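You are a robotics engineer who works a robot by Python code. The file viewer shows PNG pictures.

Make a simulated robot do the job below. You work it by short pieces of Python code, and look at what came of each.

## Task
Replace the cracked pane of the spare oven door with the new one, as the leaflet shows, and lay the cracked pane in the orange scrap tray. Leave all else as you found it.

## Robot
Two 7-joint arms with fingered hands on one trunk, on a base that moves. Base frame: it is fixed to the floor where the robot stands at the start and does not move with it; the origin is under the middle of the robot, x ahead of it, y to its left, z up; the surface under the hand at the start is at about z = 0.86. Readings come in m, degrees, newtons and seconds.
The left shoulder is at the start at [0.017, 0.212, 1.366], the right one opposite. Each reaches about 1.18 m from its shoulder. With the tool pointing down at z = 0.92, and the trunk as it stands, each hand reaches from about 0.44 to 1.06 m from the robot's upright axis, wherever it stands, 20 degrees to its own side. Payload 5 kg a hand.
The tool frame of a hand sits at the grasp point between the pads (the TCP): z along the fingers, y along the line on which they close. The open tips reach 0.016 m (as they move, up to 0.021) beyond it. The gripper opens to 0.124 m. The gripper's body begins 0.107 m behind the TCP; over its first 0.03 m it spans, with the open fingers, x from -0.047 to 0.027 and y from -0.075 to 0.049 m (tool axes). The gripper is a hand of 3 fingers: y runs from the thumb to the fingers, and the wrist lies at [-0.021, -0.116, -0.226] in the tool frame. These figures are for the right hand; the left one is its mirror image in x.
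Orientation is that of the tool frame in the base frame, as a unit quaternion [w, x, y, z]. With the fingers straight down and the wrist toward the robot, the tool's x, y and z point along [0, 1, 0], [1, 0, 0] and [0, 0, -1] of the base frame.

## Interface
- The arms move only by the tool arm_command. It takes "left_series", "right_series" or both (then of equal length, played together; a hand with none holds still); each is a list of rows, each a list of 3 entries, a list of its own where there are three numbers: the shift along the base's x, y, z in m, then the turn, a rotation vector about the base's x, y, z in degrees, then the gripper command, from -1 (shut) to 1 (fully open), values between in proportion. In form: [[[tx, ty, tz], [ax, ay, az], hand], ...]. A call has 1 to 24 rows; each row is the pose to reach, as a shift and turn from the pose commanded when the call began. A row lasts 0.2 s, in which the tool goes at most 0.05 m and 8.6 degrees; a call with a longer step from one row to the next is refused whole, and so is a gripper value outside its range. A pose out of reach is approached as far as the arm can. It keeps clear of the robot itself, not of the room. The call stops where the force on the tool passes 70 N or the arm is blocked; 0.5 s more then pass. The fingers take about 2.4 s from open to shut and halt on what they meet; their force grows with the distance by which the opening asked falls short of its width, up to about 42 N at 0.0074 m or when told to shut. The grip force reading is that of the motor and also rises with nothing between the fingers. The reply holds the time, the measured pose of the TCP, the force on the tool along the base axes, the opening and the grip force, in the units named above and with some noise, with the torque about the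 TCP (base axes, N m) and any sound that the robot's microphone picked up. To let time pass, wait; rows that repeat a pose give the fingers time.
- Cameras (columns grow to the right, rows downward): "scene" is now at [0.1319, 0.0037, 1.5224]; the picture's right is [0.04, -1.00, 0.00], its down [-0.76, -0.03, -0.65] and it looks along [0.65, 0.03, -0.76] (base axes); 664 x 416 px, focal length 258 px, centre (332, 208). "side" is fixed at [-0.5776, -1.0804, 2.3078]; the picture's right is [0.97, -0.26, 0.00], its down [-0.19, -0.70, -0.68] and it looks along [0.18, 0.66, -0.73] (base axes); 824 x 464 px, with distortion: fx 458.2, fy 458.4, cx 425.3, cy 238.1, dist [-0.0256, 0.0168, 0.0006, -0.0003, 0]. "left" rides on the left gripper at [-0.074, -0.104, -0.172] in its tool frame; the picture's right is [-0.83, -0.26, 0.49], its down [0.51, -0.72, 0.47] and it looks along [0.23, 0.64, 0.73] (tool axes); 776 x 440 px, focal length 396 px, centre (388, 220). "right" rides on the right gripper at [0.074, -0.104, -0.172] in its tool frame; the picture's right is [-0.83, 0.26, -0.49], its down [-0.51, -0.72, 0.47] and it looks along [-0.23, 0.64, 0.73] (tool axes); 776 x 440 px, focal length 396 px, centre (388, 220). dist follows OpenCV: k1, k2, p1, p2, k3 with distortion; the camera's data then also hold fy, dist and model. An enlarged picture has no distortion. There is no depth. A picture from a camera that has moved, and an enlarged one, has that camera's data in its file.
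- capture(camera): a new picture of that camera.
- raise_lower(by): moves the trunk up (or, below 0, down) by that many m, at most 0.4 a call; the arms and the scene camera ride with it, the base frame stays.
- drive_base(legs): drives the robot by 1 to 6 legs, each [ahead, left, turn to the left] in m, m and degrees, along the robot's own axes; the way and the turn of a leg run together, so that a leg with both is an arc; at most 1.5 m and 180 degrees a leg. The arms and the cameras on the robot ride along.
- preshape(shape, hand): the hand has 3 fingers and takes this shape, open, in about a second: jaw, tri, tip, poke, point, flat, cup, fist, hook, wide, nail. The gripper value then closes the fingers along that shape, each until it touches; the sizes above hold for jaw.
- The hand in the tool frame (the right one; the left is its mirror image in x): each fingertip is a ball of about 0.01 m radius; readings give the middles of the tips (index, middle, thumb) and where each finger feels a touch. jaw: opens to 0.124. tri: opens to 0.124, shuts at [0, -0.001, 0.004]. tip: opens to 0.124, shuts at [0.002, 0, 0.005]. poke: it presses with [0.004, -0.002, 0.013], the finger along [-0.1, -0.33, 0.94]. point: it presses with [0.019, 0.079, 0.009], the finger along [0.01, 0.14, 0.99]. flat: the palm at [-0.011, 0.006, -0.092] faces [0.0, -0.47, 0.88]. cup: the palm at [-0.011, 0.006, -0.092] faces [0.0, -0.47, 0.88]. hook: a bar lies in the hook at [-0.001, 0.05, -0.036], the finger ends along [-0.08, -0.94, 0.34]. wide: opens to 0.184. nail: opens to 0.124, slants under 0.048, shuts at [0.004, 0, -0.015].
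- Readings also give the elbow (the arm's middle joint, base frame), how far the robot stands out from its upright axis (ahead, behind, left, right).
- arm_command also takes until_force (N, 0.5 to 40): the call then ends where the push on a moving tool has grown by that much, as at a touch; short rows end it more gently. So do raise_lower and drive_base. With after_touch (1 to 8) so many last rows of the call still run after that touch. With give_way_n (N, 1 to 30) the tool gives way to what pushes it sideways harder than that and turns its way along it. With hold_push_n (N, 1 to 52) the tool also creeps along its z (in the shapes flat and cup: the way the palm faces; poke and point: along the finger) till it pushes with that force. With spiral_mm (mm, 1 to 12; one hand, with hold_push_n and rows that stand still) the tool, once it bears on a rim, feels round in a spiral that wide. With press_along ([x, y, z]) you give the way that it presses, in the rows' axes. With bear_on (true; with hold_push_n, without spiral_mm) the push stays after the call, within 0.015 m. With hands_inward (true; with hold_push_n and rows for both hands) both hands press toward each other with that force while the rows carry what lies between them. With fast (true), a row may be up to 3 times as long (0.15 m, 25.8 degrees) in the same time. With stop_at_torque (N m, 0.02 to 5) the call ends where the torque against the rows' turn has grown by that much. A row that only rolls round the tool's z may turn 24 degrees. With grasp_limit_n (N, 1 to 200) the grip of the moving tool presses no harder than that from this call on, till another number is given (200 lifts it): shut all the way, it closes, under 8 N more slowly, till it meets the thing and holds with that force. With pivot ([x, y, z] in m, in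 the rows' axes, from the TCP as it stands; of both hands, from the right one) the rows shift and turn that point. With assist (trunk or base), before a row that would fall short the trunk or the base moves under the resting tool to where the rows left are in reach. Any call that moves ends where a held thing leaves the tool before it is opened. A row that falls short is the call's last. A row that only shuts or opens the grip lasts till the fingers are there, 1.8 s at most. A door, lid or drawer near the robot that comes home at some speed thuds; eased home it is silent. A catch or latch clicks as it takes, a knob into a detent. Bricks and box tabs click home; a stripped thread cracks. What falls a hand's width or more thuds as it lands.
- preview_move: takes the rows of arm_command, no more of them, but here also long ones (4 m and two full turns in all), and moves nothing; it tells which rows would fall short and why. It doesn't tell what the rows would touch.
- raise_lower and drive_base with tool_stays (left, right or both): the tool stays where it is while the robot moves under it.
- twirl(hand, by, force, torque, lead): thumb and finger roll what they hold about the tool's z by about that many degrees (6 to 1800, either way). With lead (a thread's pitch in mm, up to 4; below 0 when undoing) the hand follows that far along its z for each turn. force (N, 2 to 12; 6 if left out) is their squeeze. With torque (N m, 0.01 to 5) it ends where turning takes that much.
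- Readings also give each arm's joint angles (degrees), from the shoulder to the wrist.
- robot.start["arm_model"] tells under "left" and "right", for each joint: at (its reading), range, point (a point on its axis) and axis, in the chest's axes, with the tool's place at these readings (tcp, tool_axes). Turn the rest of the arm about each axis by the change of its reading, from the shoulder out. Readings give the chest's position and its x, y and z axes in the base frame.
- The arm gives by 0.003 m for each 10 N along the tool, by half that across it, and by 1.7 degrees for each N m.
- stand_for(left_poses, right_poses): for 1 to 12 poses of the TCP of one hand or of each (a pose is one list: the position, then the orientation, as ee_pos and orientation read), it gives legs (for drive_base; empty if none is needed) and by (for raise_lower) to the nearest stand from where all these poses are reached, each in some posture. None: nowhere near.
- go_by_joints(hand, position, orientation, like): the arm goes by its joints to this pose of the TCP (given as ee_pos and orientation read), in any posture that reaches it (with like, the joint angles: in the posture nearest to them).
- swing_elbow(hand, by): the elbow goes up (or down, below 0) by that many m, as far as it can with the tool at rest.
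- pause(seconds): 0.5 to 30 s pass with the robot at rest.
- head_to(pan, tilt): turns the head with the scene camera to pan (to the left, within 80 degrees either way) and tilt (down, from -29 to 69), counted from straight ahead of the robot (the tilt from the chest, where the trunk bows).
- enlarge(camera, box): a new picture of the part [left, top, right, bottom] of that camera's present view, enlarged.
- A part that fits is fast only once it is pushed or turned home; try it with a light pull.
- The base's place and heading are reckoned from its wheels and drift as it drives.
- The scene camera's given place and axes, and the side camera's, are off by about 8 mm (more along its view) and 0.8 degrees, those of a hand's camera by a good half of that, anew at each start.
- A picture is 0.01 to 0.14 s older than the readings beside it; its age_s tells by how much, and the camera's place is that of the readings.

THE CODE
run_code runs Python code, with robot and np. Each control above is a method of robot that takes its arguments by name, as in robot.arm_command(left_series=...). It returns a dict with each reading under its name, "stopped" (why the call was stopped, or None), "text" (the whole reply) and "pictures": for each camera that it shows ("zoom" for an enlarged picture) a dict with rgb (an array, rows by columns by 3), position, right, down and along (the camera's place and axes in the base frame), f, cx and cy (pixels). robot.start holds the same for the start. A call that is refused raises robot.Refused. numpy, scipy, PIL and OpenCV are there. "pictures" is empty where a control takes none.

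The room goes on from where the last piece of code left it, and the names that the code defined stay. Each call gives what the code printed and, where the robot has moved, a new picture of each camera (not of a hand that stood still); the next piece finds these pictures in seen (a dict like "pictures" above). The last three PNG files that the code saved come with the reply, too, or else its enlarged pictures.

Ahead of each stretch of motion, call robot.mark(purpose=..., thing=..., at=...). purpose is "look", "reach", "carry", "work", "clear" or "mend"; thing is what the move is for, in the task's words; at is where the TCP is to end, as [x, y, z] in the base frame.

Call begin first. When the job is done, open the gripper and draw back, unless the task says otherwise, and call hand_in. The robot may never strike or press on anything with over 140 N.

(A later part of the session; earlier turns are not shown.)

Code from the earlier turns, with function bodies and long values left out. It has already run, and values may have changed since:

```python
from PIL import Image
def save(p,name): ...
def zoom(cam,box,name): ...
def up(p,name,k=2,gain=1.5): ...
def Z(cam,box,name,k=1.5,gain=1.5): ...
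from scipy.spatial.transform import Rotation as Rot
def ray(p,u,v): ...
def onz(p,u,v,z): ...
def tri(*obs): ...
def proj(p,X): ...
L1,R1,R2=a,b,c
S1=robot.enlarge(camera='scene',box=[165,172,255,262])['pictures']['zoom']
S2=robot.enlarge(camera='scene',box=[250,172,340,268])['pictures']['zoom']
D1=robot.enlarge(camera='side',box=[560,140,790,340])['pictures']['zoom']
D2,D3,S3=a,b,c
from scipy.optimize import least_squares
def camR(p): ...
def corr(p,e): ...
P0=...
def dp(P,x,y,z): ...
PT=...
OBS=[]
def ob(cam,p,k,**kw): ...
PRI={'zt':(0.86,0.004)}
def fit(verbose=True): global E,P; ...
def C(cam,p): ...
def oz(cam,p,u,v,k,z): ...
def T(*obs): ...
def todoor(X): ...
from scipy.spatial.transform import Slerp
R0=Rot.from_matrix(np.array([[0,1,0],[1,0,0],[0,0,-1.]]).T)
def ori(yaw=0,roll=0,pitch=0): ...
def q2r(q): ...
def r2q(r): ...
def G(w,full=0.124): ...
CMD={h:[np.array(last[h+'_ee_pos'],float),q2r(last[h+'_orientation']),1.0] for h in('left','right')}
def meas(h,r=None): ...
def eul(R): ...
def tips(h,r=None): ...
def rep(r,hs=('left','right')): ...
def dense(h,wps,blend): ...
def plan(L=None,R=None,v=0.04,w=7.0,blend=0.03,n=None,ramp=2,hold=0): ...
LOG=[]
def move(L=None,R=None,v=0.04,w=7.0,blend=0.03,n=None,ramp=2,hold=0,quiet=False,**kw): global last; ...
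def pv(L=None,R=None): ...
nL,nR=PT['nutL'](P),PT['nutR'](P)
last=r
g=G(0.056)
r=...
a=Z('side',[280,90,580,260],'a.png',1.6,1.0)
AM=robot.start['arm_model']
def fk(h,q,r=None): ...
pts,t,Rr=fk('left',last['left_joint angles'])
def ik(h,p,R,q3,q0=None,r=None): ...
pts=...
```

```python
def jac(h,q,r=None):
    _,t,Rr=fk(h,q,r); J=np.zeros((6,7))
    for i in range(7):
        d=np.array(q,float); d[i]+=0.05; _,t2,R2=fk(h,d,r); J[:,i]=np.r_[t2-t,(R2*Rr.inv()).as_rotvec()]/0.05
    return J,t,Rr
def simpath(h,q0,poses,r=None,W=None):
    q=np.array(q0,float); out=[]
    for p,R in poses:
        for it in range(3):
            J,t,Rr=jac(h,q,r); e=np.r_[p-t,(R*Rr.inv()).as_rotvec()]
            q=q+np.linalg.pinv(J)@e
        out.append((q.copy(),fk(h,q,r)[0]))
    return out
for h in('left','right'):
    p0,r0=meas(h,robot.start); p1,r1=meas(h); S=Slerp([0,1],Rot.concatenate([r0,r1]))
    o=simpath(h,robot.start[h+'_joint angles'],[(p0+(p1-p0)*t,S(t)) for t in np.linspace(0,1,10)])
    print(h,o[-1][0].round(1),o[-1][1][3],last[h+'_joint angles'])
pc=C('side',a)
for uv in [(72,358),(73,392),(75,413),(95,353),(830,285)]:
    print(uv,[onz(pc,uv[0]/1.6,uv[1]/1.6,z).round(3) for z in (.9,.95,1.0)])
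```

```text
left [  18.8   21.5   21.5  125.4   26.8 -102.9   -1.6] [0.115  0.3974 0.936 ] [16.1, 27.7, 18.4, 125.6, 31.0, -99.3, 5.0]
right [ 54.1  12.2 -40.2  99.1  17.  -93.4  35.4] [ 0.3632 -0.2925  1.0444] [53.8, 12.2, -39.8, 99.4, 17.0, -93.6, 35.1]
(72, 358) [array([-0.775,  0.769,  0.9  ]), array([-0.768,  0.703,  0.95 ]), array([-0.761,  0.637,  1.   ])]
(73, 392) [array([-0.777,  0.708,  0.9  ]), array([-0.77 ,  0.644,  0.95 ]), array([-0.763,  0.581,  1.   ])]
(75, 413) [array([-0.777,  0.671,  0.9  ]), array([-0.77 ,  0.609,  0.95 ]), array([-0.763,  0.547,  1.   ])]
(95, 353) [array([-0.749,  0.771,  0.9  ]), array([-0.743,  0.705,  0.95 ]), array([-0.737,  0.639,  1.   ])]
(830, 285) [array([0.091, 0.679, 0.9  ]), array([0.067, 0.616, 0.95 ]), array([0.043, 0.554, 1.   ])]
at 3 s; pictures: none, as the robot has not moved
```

```python
robot.mark(purpose='mend',thing='left elbow, away from the window sill',at=meas('left')[0].tolist())
r=robot.swing_elbow(hand='left',by=-0.035); last=r; rep(r,['left']); print(r['left_joint angles'])
def elb(h,wps):
    p0,r0,_=CMD[h]; poses=[]
    for w in wps:
        S=Slerp([0,1],Rot.concatenate([r0,w[1]])); p1=np.array(w[0],float)
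        poses+=[(p0+(p1-p0)*t,S(t)) for t in np.linspace(0,1,7)[1:]]; p0,r0=p1,w[1]
    o=simpath(h,last[h+'_joint angles'],poses)
    for q,pts in o[2::3]: print('  ',h,q.round(0),'elbow',pts[3].round(3),'wrist',pts[5].round(3))
elb('left',[([nL[0],nL[1],0.985],ori(8)),([nL[0],nL[1],0.935],ori(8))])
```

```text
t 4.9 stopped: None | out [0.806, 0.26, 0.509, 0.374]
  left [0.5385 0.4308 1.0204] ypr [ 3.57 -0.14  0.65] F [1.4, -0.5, 0.3] T [-0.01, -0.02, -0.01] w 0.0822 gf 0.1 elb [0.1439, 0.3428, 0.925] err [-1.1  0.4 -0.7]
   > the left forearm leant on something, up to 10 N
   > stops so far: 1
[22.1, 13.8, 25.5, 125.8, 20.9, -106.3, -9.8]
   left [  29.   13.   20.  114.   15. -100.   -8.] elbow [0.194 0.335 0.938] wrist [0.512 0.436 1.229]
   left [ 36.  13.  15. 101.  10. -92.  -6.] elbow [0.247 0.325 0.961] wrist [0.599 0.428 1.211]
   left [ 34.  12.  15. 100.  10. -89.  -6.] elbow [0.236 0.322 0.954] wrist [0.599 0.428 1.186]
   left [ 33.  12.  16.  99.  10. -87.  -7.] elbow [0.226 0.318 0.948] wrist [0.599 0.428 1.161]
at 5 s; pictures: scene, left, side
```

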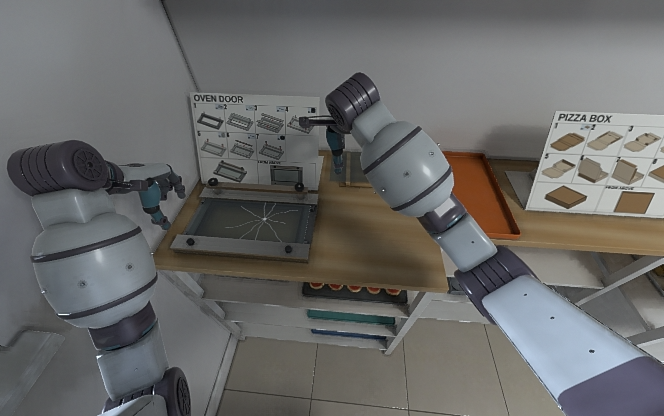

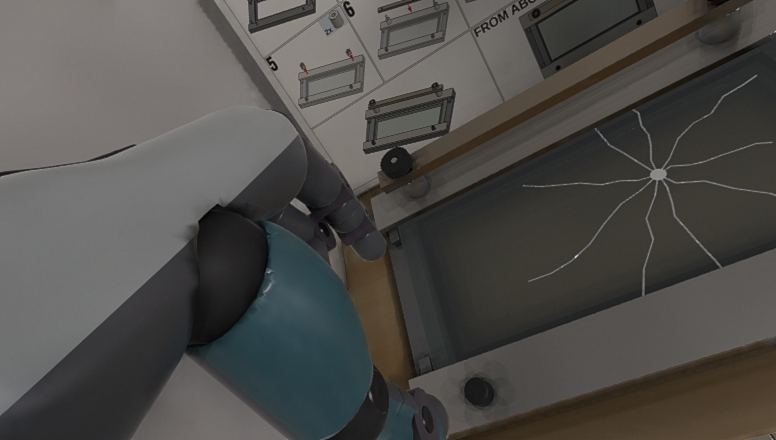

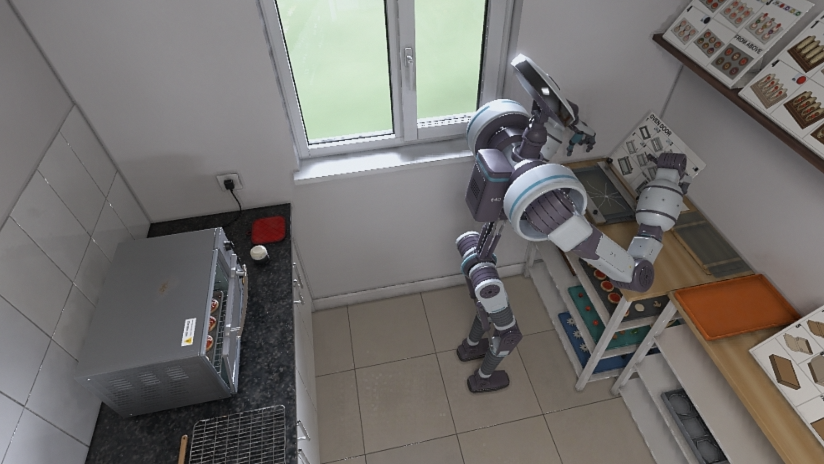

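```python
L2=Z('left',[340,130,560,440],'a.png',2,1.8)
R3=Z('right',[0,220,330,440],'b.png',2,1.8)
S4=Z('scene',[400,140,540,250],'c.png',2,1.5)
```

```text
at 5 s; pictures: a.png, b.png, c.png
```

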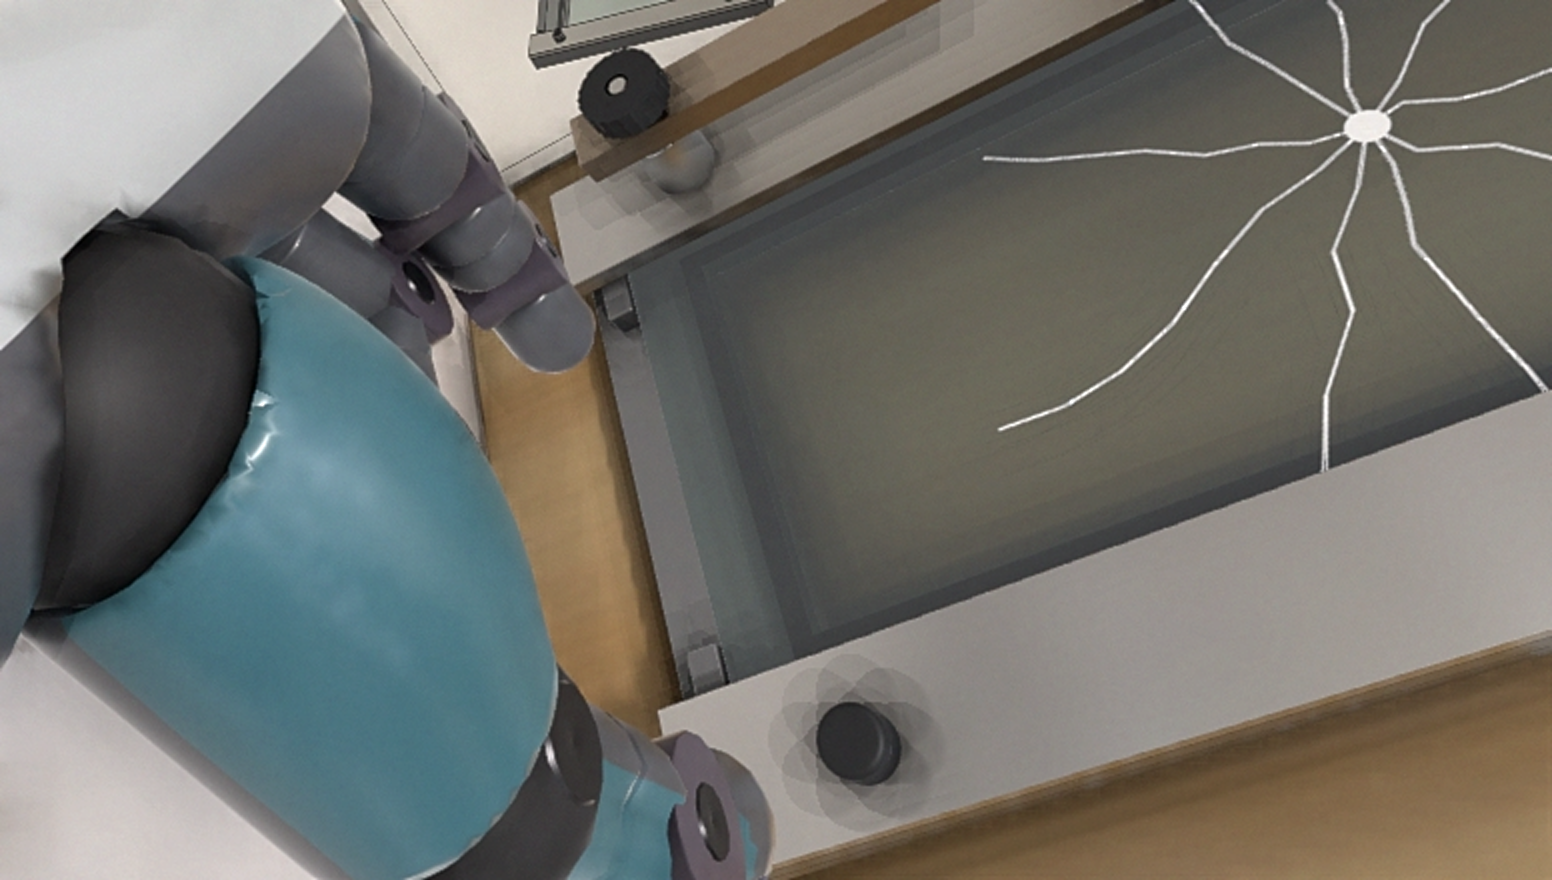

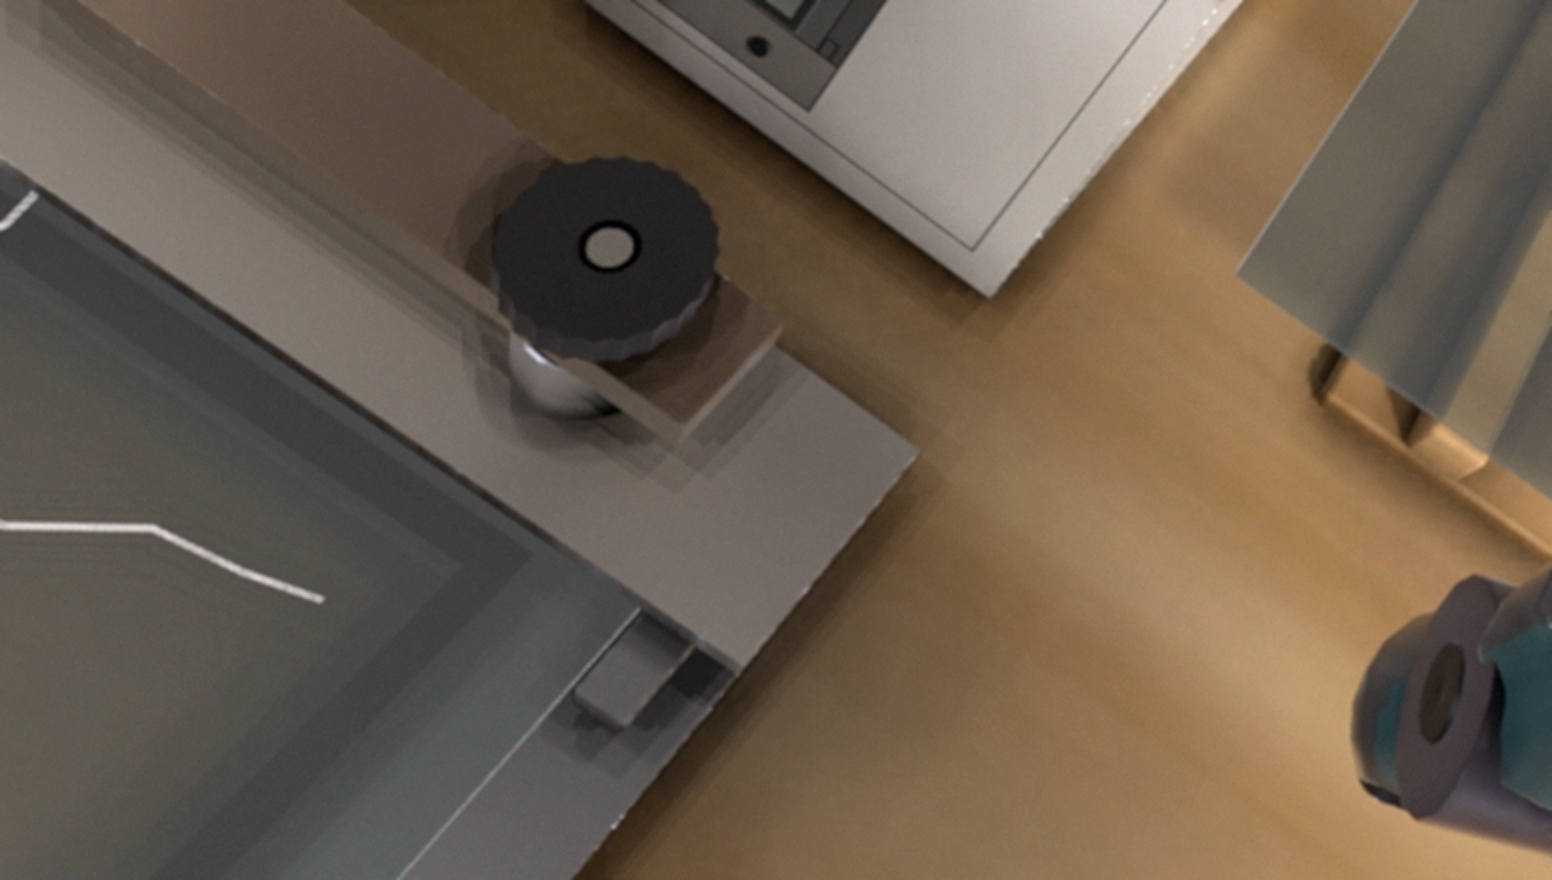

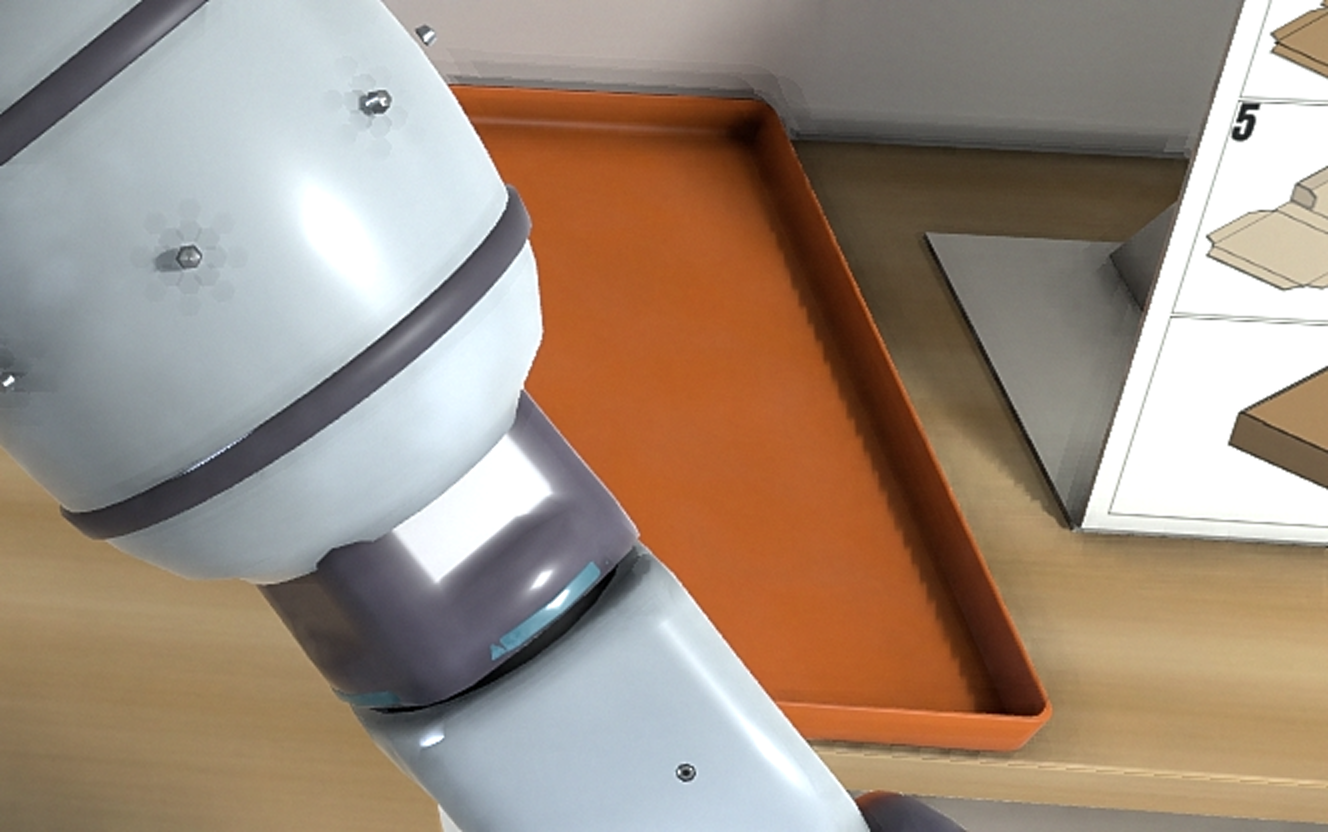

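```python
ob('left',L2,2,nutL=(617,85),capL=(853,741),crack=(1367,126),bFL=(550,194),bNL=(573,286),fFL=(659,709),hNL=(587,160),hNLlow=(598,181))
ob('right',R3,2,nutR=(610,246),bFR=(917,452),bNR=(739,669),hNR=(686,426),hFR=(781,327))
fit()
nL,nR=PT['nutL'](P),PT['nutR'](P); print(nL,nR)
print('nut dia',np.linalg.norm(oz('right',R3,493,250,2,P['zn'])-oz('right',R3,719,240,2,P['zn'])),'stud',np.linalg.norm(oz('right',R3,585,247,2,P['zn'])-oz('right',R3,635,245,2,P['zn'])),'bore',np.linalg.norm(oz('right',R3,578,247,2,P['zn'])-oz('right',R3,642,245,2,P['zn'])))
robot.mark(purpose='reach',thing='the two knurled nuts of the oven door',at=[float(nR[0]),float(nR[1]),0.975])
g=G(0.058)
r=move(L=[([0.68,0.42,1.005],ori(7),G(0.065)),([nL[0],nL[1],0.975],ori(8),g)],R=[([0.71,0.11,1.005],ori(16),G(0.065)),([nR[0],nR[1],0.975],ori(20),g)],blend=0.03,v=0.035)
print(r['left_joint angles'],r['left_fingertips'],r['right_fingertips'])
L3=Z('left',[280,180,560,440],'a.png',1.5,1.8)
R4=Z('right',[200,180,480,440],'b.png',1.5,1.8)
```

```text
cx=0.6087(1.7) cy=0.2872(1.9) yaw=-0.0414(2.0) a=0.1957(0.5) b=0.1205(0.3) w=0.0448(0.2) zs=0.8920(2.1) sy=0.1409(0.4) sx=0.1015(0.3) zn=0.9444(2.1) zc=0.9048(2.1) px=0.1019(0.5) py=0.1404(0.4) zt=0.8633(2.1) hl=0.1656(0.4) hw=0.0105(0.2) zh=0.9299(2.1) th=0.0109(0.4) ts=0.0066(0.6) zb=0.8733(2.3) pa=0.1750(100.0) zp=0.8850(2.2) crx=0.0079(0.7) cry=-0.0418(0.4) rw=0.0363(0.8)
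scene [-4.0549  2.7717  5.9989] [-0.126  -0.4781  0.0329]
left [-4.3865 -2.2927  1.7358] [-0.1371 -0.0162  0.1625]
right [-2.0465  2.4174 -2.1561] [-0.1312  0.1591 -0.0042]
side [-5.4666  0.9194  1.8598] [-0.2013 -0.5485  0.0523]
rms 0.757408182425214 [('left', 'hNL', [-3.7, 2.8])]
[0.7159 0.4238 0.9444] [0.7042 0.1422 0.9444]
nut dia 0.02928566202085929 stud 0.006529931086925795 bore 0.008309632964216957
t 7.0 stopped: None | out [0.783, 0.26, 0.492, 0.335]
  left [0.7148 0.426  0.976 ] ypr [ 8.03  0.08 -0.09] F [0.3, -0.2, 0.4] T [0.0, -0.04, -0.03] w 0.0572 gf 0.0 elb [0.241, 0.3239, 0.9613] err [-1.1  2.2  1. ]
  right [0.7035 0.1423 0.976 ] ypr [19.63 -0.13  0.19] F [0.0, -0.9, 0.7] T [-0.03, -0.01, 0.01] w 0.0579 gf 0.1 elb [0.3635, -0.2532, 1.0372] err [-0.7  0.1  1. ]
   > left joints allow a turn about the tool's z of: [200.0, -110.0]
   > right joints allow a turn about the tool's z of: [60.0, -200.0]
   > stops so far: 1
[34.7, 12.6, 15.4, 100.9, 10.5, -91.0, -6.1] [[0.0001, 0.0376, 0.0044], [0.0127, -0.0037, -0.0553], [-0.0004, -0.0398, 0.0045]] [[-0.0003, 0.0377, 0.004], [-0.0139, -0.0029, -0.056], [0.0002, -0.0397, 0.0028]]
at 7 s; pictures: scene, right, left, side, a.png, b.png
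```

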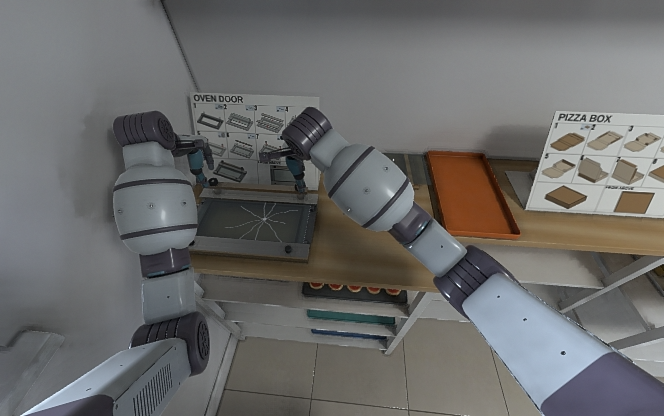

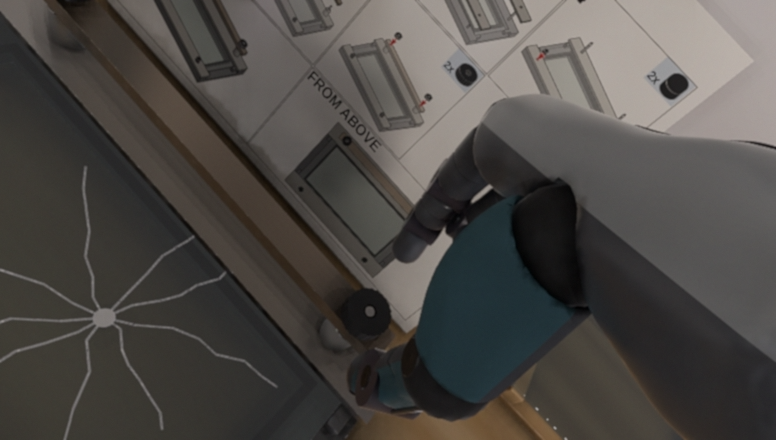

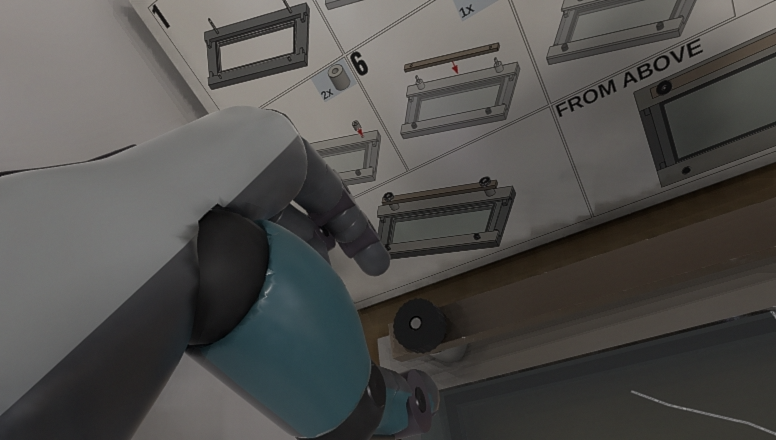

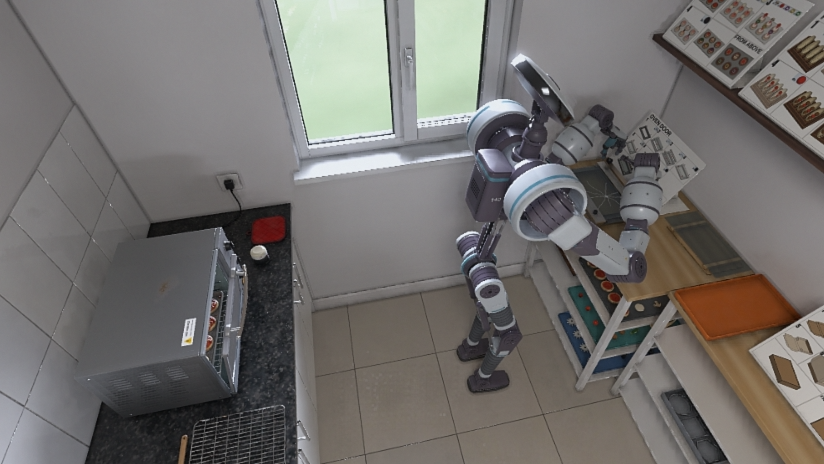

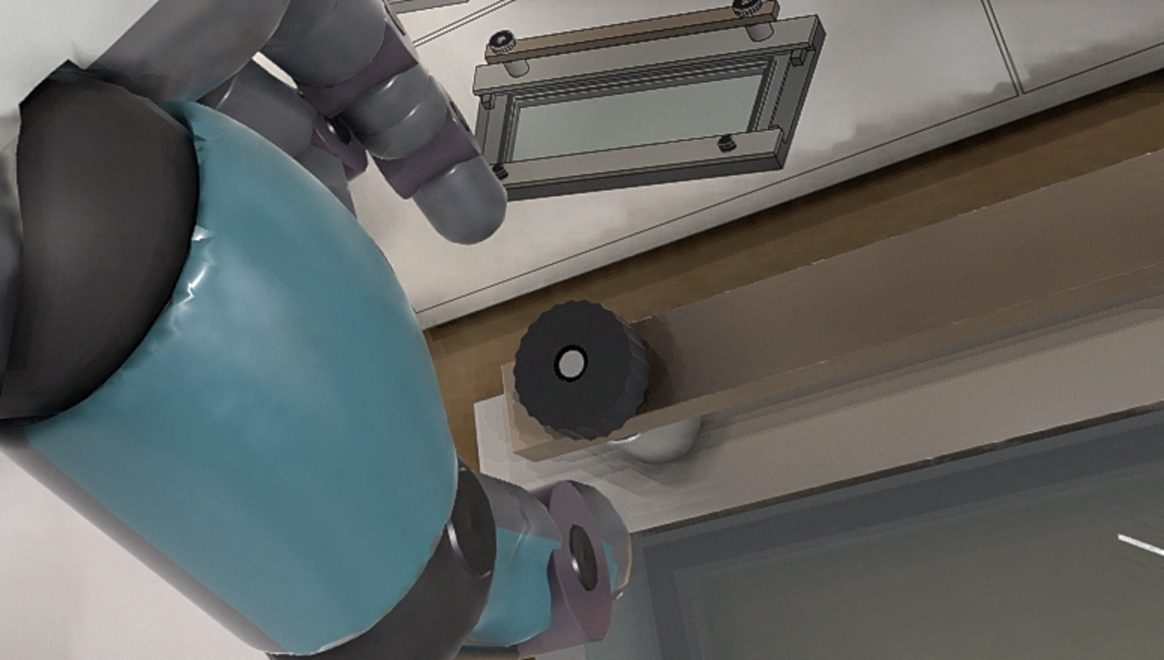

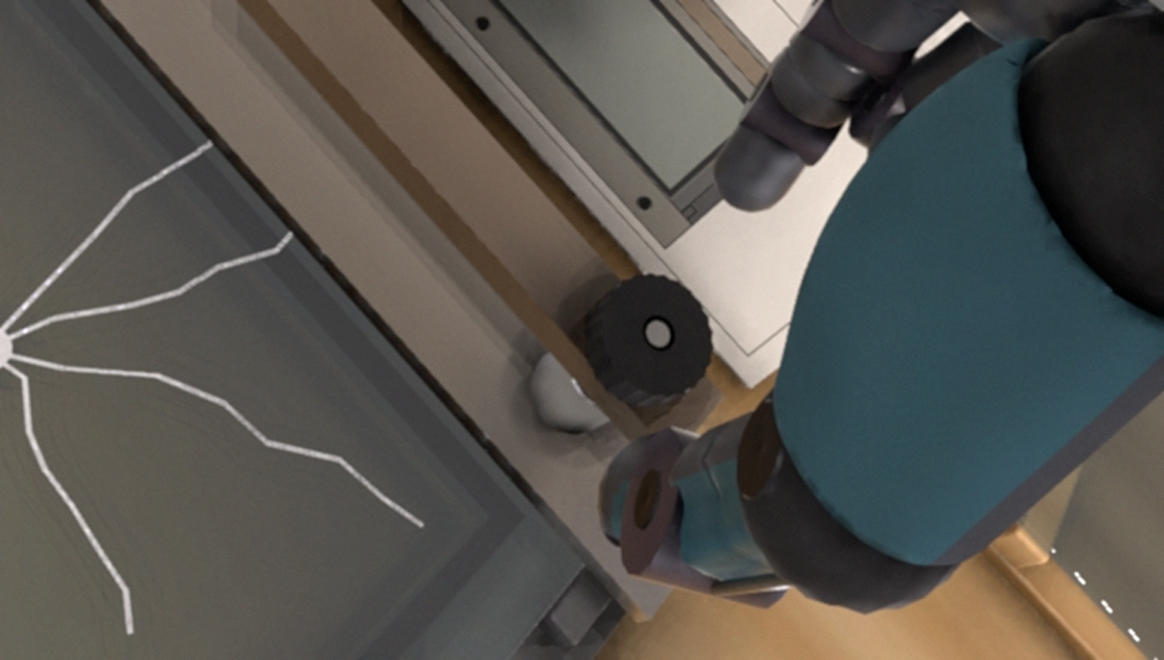

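```python
L4=Z('left',[335,215,465,355],'a.png',1.5,2.2)
R5=Z('right',[320,215,450,345],'b.png',1.5,2.2)
S5=Z('scene',[395,142,495,245],'c.png',2,1.5)
HOV=last
for h,p in (('left',L4),('right',R5)):
    X=tips(h)[0]; pc=C(h,p); print(h,'pred index tip',proj(pc,X)*1.5,'uncorr',proj(p,X)*1.5,'rad',1.5*p['f']*0.01/np.linalg.norm(X-pc['position']))
```

```text
left pred index tip [437.746  177.1148] uncorr [402.8128 162.077 ] rad 79.051250524623
right pred index tip [710.6894 158.4052] uncorr [700.026  184.8437] rad 83.94579555150123
at 7 s; pictures: a.png, b.png, c.png
```

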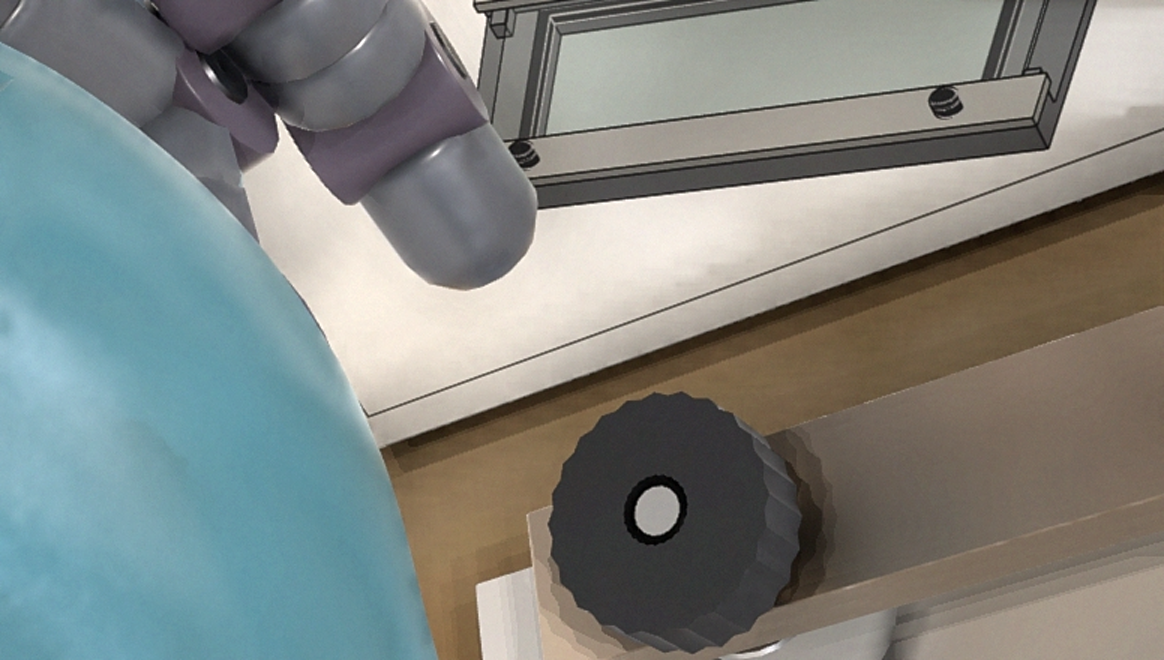

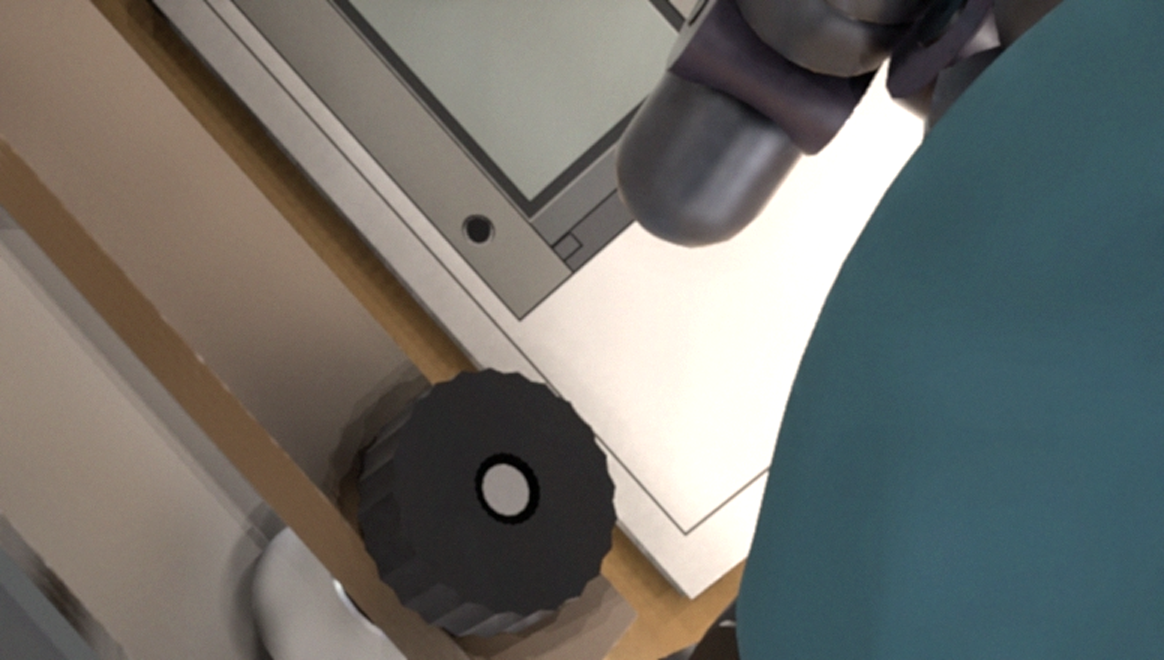

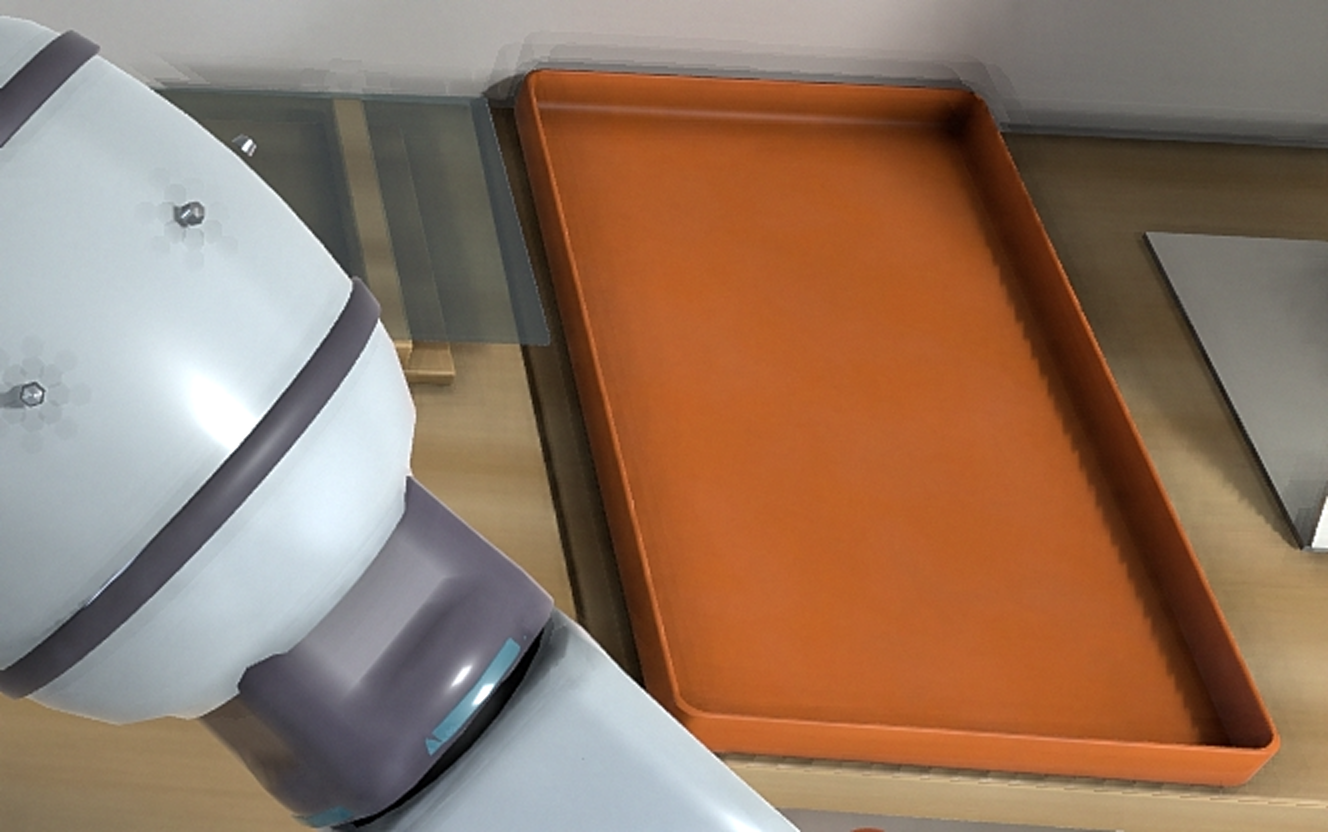

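```python
for n,(x,y) in dict(A=(-.03,.09),B=(.05,.06),C=(.05,-.14),D=(0,-.11)).items():
    P0['x'+n]=x;P0['y'+n]=y; PT['tip'+n]=(lambda n:lambda P:dp(P,P['x'+n],P['y'+n],P['zp']))(n)
ob('scene',S1,2,tipA=(776,508),tipB=(949,317)); ob('scene',S2,2,tipA=(31,477),tipB=(195,296),tipC=(688,332),tipD=(580,450)); ob('scene',S3,2,tipC=(488,301),tipD=(342,463))
ob('left',L1,2,tipA=(940,392),tipB=(929,165)); ob('left',L2,2,tipA=(999,429),tipB=(983,158)); ob('left',L3,1.5,tipB=(1119,537),nutL=(570,363),bFL=(475,403),hNL=(514,444))
ob('left',L4,1.5,nutL=(656,510),bFL=(476,584))
ob('right',R3,2,tipC=(324,600)); ob('right',R4,1.5,tipC=(423,525),tipD=(130,634),nutR=(659,333),bNR=(648,614)); ob('right',R5,1.5,nutR=(507,489))
ob('side',D2,1.6,tipC=(500,312),tipD=(263,275))
OBS[:]=[o for o in OBS if not(o[1] is L2 and o[4]=='hNL')]
P0.update(oy=0,oz=0.001); PRI.update(oy=(0,0.002),oz=(0.001,0.002))
def tipfn(h,p,r):
    # tip located relative to the picture's own nominal camera pose
    off=np.array([0.074 if h=='right' else -0.074,-0.104,-0.172]); Rt=q2r(r[h+'_orientation']); t=np.array([0.0,0.0377,0.0042])
    return lambda P:np.array(p['position'])+Rt.apply(t+[0,P['oy'],P['oz']]-off)
PT['ftL']=tipfn('left',L4,HOV);PT['ftR']=tipfn('right',R5,HOV)
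ob('left',L4,1.5,ftL=(464,217)); ob('right',R5,1.5,ftR=(694,168))
fit()
nL,nR=PT['nutL'](P),PT['nutR'](P); print(nL,nR)
print('from hand views',oz('left',L4,656,510,1.5,P['zn']),oz('right',R5,507,489,1.5,P['zn']))
for h,p in (('left',L4),('right',R5)):
    pp,Rt=meas(h); print(h,Rt.inv().apply(np.array(p['position'])-pp))
print('new pane NR',T(('scene',S5,551,346,2),('side',D3,669,619,1.6)),'FR',T(('scene',S5,485,98,2),('side',D3,1022,541,1.6)))
print('NL',T(('scene',S2,961,78,2),('right',R2,238,398,1.6),('right',R3,1237,272,2)))
print('tray NL',T(('scene',S5,680,712,2),('side',D1,662,551,1.6)),'FL',T(('scene',S5,530,71,2),('side',D1,978,491,1.6)),'NR',T(('scene',S5,1276,746,2),('side',D1,788,724,1.6)),'FR',T(('scene',S5,979,93,2),('side',D1,1127,652,1.6)))
```

```text
cx=0.6095(1.2) cy=0.2863(0.5) yaw=-0.0444(1.3) a=0.1943(0.4) b=0.1194(0.2) w=0.0444(0.2) zs=0.8925(1.8) sy=0.1396(0.3) sx=0.1005(0.3) zn=0.9447(1.8) zc=0.9050(1.8) px=0.1007(0.4) py=0.1395(0.4) zt=0.8640(1.8) hl=0.1643(0.3) hw=0.0105(0.2) zh=0.9302(1.8) th=0.0106(0.4) ts=0.0065(0.6) zb=0.8739(2.0) pa=0.1750(100.0) zp=0.8853(1.8) crx=0.0081(0.4) cry=-0.0415(0.3) rw=0.0358(0.7) xA=-0.0325(0.4) yA=0.0786(0.4) xB=0.0523(0.4) yB=0.0480(0.3) xC=0.0517(0.4) yC=-0.1371(0.3) xD=-0.0051(0.4) yD=-0.1091(0.3) oy=-0.0014(1.2) oz=0.0012(1.6)
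scene [-5.5472  1.9882 12.1651] [-0.1728 -0.4378  0.1614]
left [-3.7643 -4.9075  4.4395] [-0.1653  0.0702  0.3543]
right [-1.4756  3.5307 -4.2391] [-0.0792  0.2575  0.3454]
side [-1.8284 -1.6692 12.8192] [-0.1943 -0.5263  0.1676]
rms 0.8269463051736083 [('right', 'hNR', [2.0, -0.8]), ('left', 'bFL', [2.4, 2.0]), ('left', 'tipB', [3.0, 1.1]), ('left', 'hNL', [-1.5, 2.3]), ('right', 'bNR', [0.6, 3.1])]
[0.7161 0.4213 0.9447] [0.7037 0.1423 0.9447]
from hand views [0.7152 0.4209 0.9447] [0.7039 0.1422 0.9447]
left [-0.0765 -0.1057 -0.1697]
right [ 0.0732 -0.104  -0.1719]
new pane NR (array([ 0.7844, -0.2944,  0.8873]), [0.0, 0.0]) FR (array([ 0.9495, -0.2962,  0.8873]), [0.0014, 0.0014])
NL (array([0.7915, 0.054 , 0.8859]), [0.0005, 0.0003, 0.0006])
tray NL (array([ 0.597 , -0.3039,  0.8874]), [0.0017, 0.0017]) FL (array([ 0.9721, -0.3214,  0.888 ]), [0.0003, 0.0003]) NR (array([ 0.5889, -0.5126,  0.8877]), [0.0003, 0.0003]) FR (array([ 0.9621, -0.5293,  0.8891]), [0.0001, 0.0001])
at 7 s; pictures: none, as the robot has not moved
```

```python
rs=[robot.capture(camera='left') for i in range(5)]
print(rs[0].keys()); print(rs[0]['text'])
for r in rs: print(r['pictures']['left']['position'],r['pictures']['left']['along'],r.get('left_ee_pos'),r.get('left_orientation'))
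print(HOV['pictures']['left']['position'],L3['position'],L4['position'],CMD['left'][0]+CMD['left'][1].apply([-0.074,-0.104,-0.172]))
print(HOV['pictures']['right']['position'],R4['position'],R5['position'],CMD['right'][0]+CMD['right'][1].apply([0.074,-0.104,-0.172]))
Image.fromarray(np.zeros((8,8,3),np.uint8)).save('n.png')
```

```text
dict_keys(['stopped', 'text', 'taken', 'pictures'])
taken
[0.6206 0.3352 1.1454] [ 0.6034  0.3196 -0.7306] None None
[0.6206 0.3352 1.1454] [ 0.6034  0.3196 -0.7306] None None
[0.6206 0.3352 1.1454] [ 0.6034  0.3196 -0.7306] None None
[0.6206 0.3352 1.1454] [ 0.6034  0.3196 -0.7306] None None
[0.6206 0.3352 1.1454] [ 0.6034  0.3196 -0.7306] None None
Traceback (most recent call last):
  File "code18", line 4, in <module>
    print(HOV['pictures']['left']['position'],L3['position'],L4['position'],CMD['left'][0]+CMD['left'][1].apply([-0.074,-0.104,-0.172]))
          ~~~~~~~~~~~~~~~^^^^^^^^
KeyError: 'left'
at 7 s; pictures: none, as the robot has not moved
```

```python
OFF=dict(left=np.array([-0.074,-0.104,-0.172]),right=np.array([0.074,-0.104,-0.172]))
CT={}
for h,p in (('left',robot.start['pictures']['left']),('right',robot.start['pictures']['right'])):
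    pp,Rt=meas(h,robot.start); print('start',h,Rt.inv().apply(np.array(p['position'])-pp)); CT[h]=Rt.inv()*Rot.from_matrix(camR(p)); print(CT[h].as_matrix().T)
def campose(h,p=None):
    p=p or robot.capture(camera=h)['pictures'][h]
    Rt=Rot.from_matrix(camR(p))*CT[h].inv(); return np.array(p['position'])-Rt.apply(OFF[h]),Rt
for h in ('left','right'):
    p,Rt=campose(h); print(h,'from cam',p,eul(Rt),'read',meas(h)[0],eul(meas(h)[1]),'cmd',CMD[h][0],eul(CMD[h][1]), seen[h]['position'])
```

```text
start left [-0.0748 -0.1041 -0.1716]
[[-0.8308 -0.2612  0.4915]
 [ 0.5058 -0.7229  0.4707]
 [ 0.2324  0.6397  0.7327]]
start right [ 0.0741 -0.1051 -0.171 ]
[[-0.8297  0.262  -0.4929]
 [-0.5076 -0.7214  0.471 ]
 [-0.2322  0.641   0.7316]]
left from cam [0.7138 0.4232 0.9738] [ 7.9   0.1  -0.15] read [0.7148 0.426  0.976 ] [ 8.03  0.08 -0.09] cmd [0.7159 0.4238 0.975 ] [8. 0. 0.] [0.6206 0.3352 1.1454]
right from cam [0.7039 0.1425 0.9759] [19.85 -0.01  0.13] read [0.7035 0.1423 0.976 ] [19.63 -0.13  0.19] cmd [0.7042 0.1422 0.975 ] [20.  0.  0.] [0.5813 0.1769 1.1481]
at 7 s; pictures: none, as the robot has not moved
```

```python
robot.mark(purpose='reach',thing='the two knurled nuts of the oven door',at=[0.7042,0.1420,0.9425])
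g=G(0.044)
r=move(L=[([0.7168,0.4215,0.9425],ori(8),g)],R=[([0.7045,0.1420,0.9425],ori(20),g)],v=0.015,hold=1)
for h in ('left','right'):
    p,Rt=campose(h); print(h,'from cam',p,eul(Rt))
L5=Z('left',[320,220,480,400],'a.png',1.3,2.2)
R6=Z('right',[310,220,470,400],'b.png',1.3,2.2)
D4=Z('side',[605,150,680,225],'c.png',1.3,1.5)
```

```text
t 8.5 stopped: None | out [0.779, 0.26, 0.488, 0.337]
  left [0.7151 0.4222 0.9424] ypr [ 8.03  0.08 -0.09] F [-0.2, 0.0, -0.2] T [0.01, 0.01, 0.01] w 0.0424 gf 0.0 elb [0.226, 0.325, 0.949] err [-1.7  0.7 -0.1]
  right [0.7056 0.1427 0.945 ] ypr [19.63  0.03  0.16] F [0.6, 0.4, -0.2] T [-0.03, 0.02, 0.01] w 0.0414 gf 0.2 elb [0.3519, -0.253, 1.0266] err [1.1 0.7 2.5]
   > left joints allow a turn about the tool's z of: [190.0, -100.0]
   > right joints allow a turn about the tool's z of: [70.0, -200.0]
   > stops so far: 1
left from cam [0.7147 0.4223 0.9409] [ 7.89  0.09 -0.19]
right from cam [0.7046 0.1423 0.9442] [19.87  0.09  0.21]
at 8 s; pictures: scene, right, left, side, a.png, b.png, c.png
```

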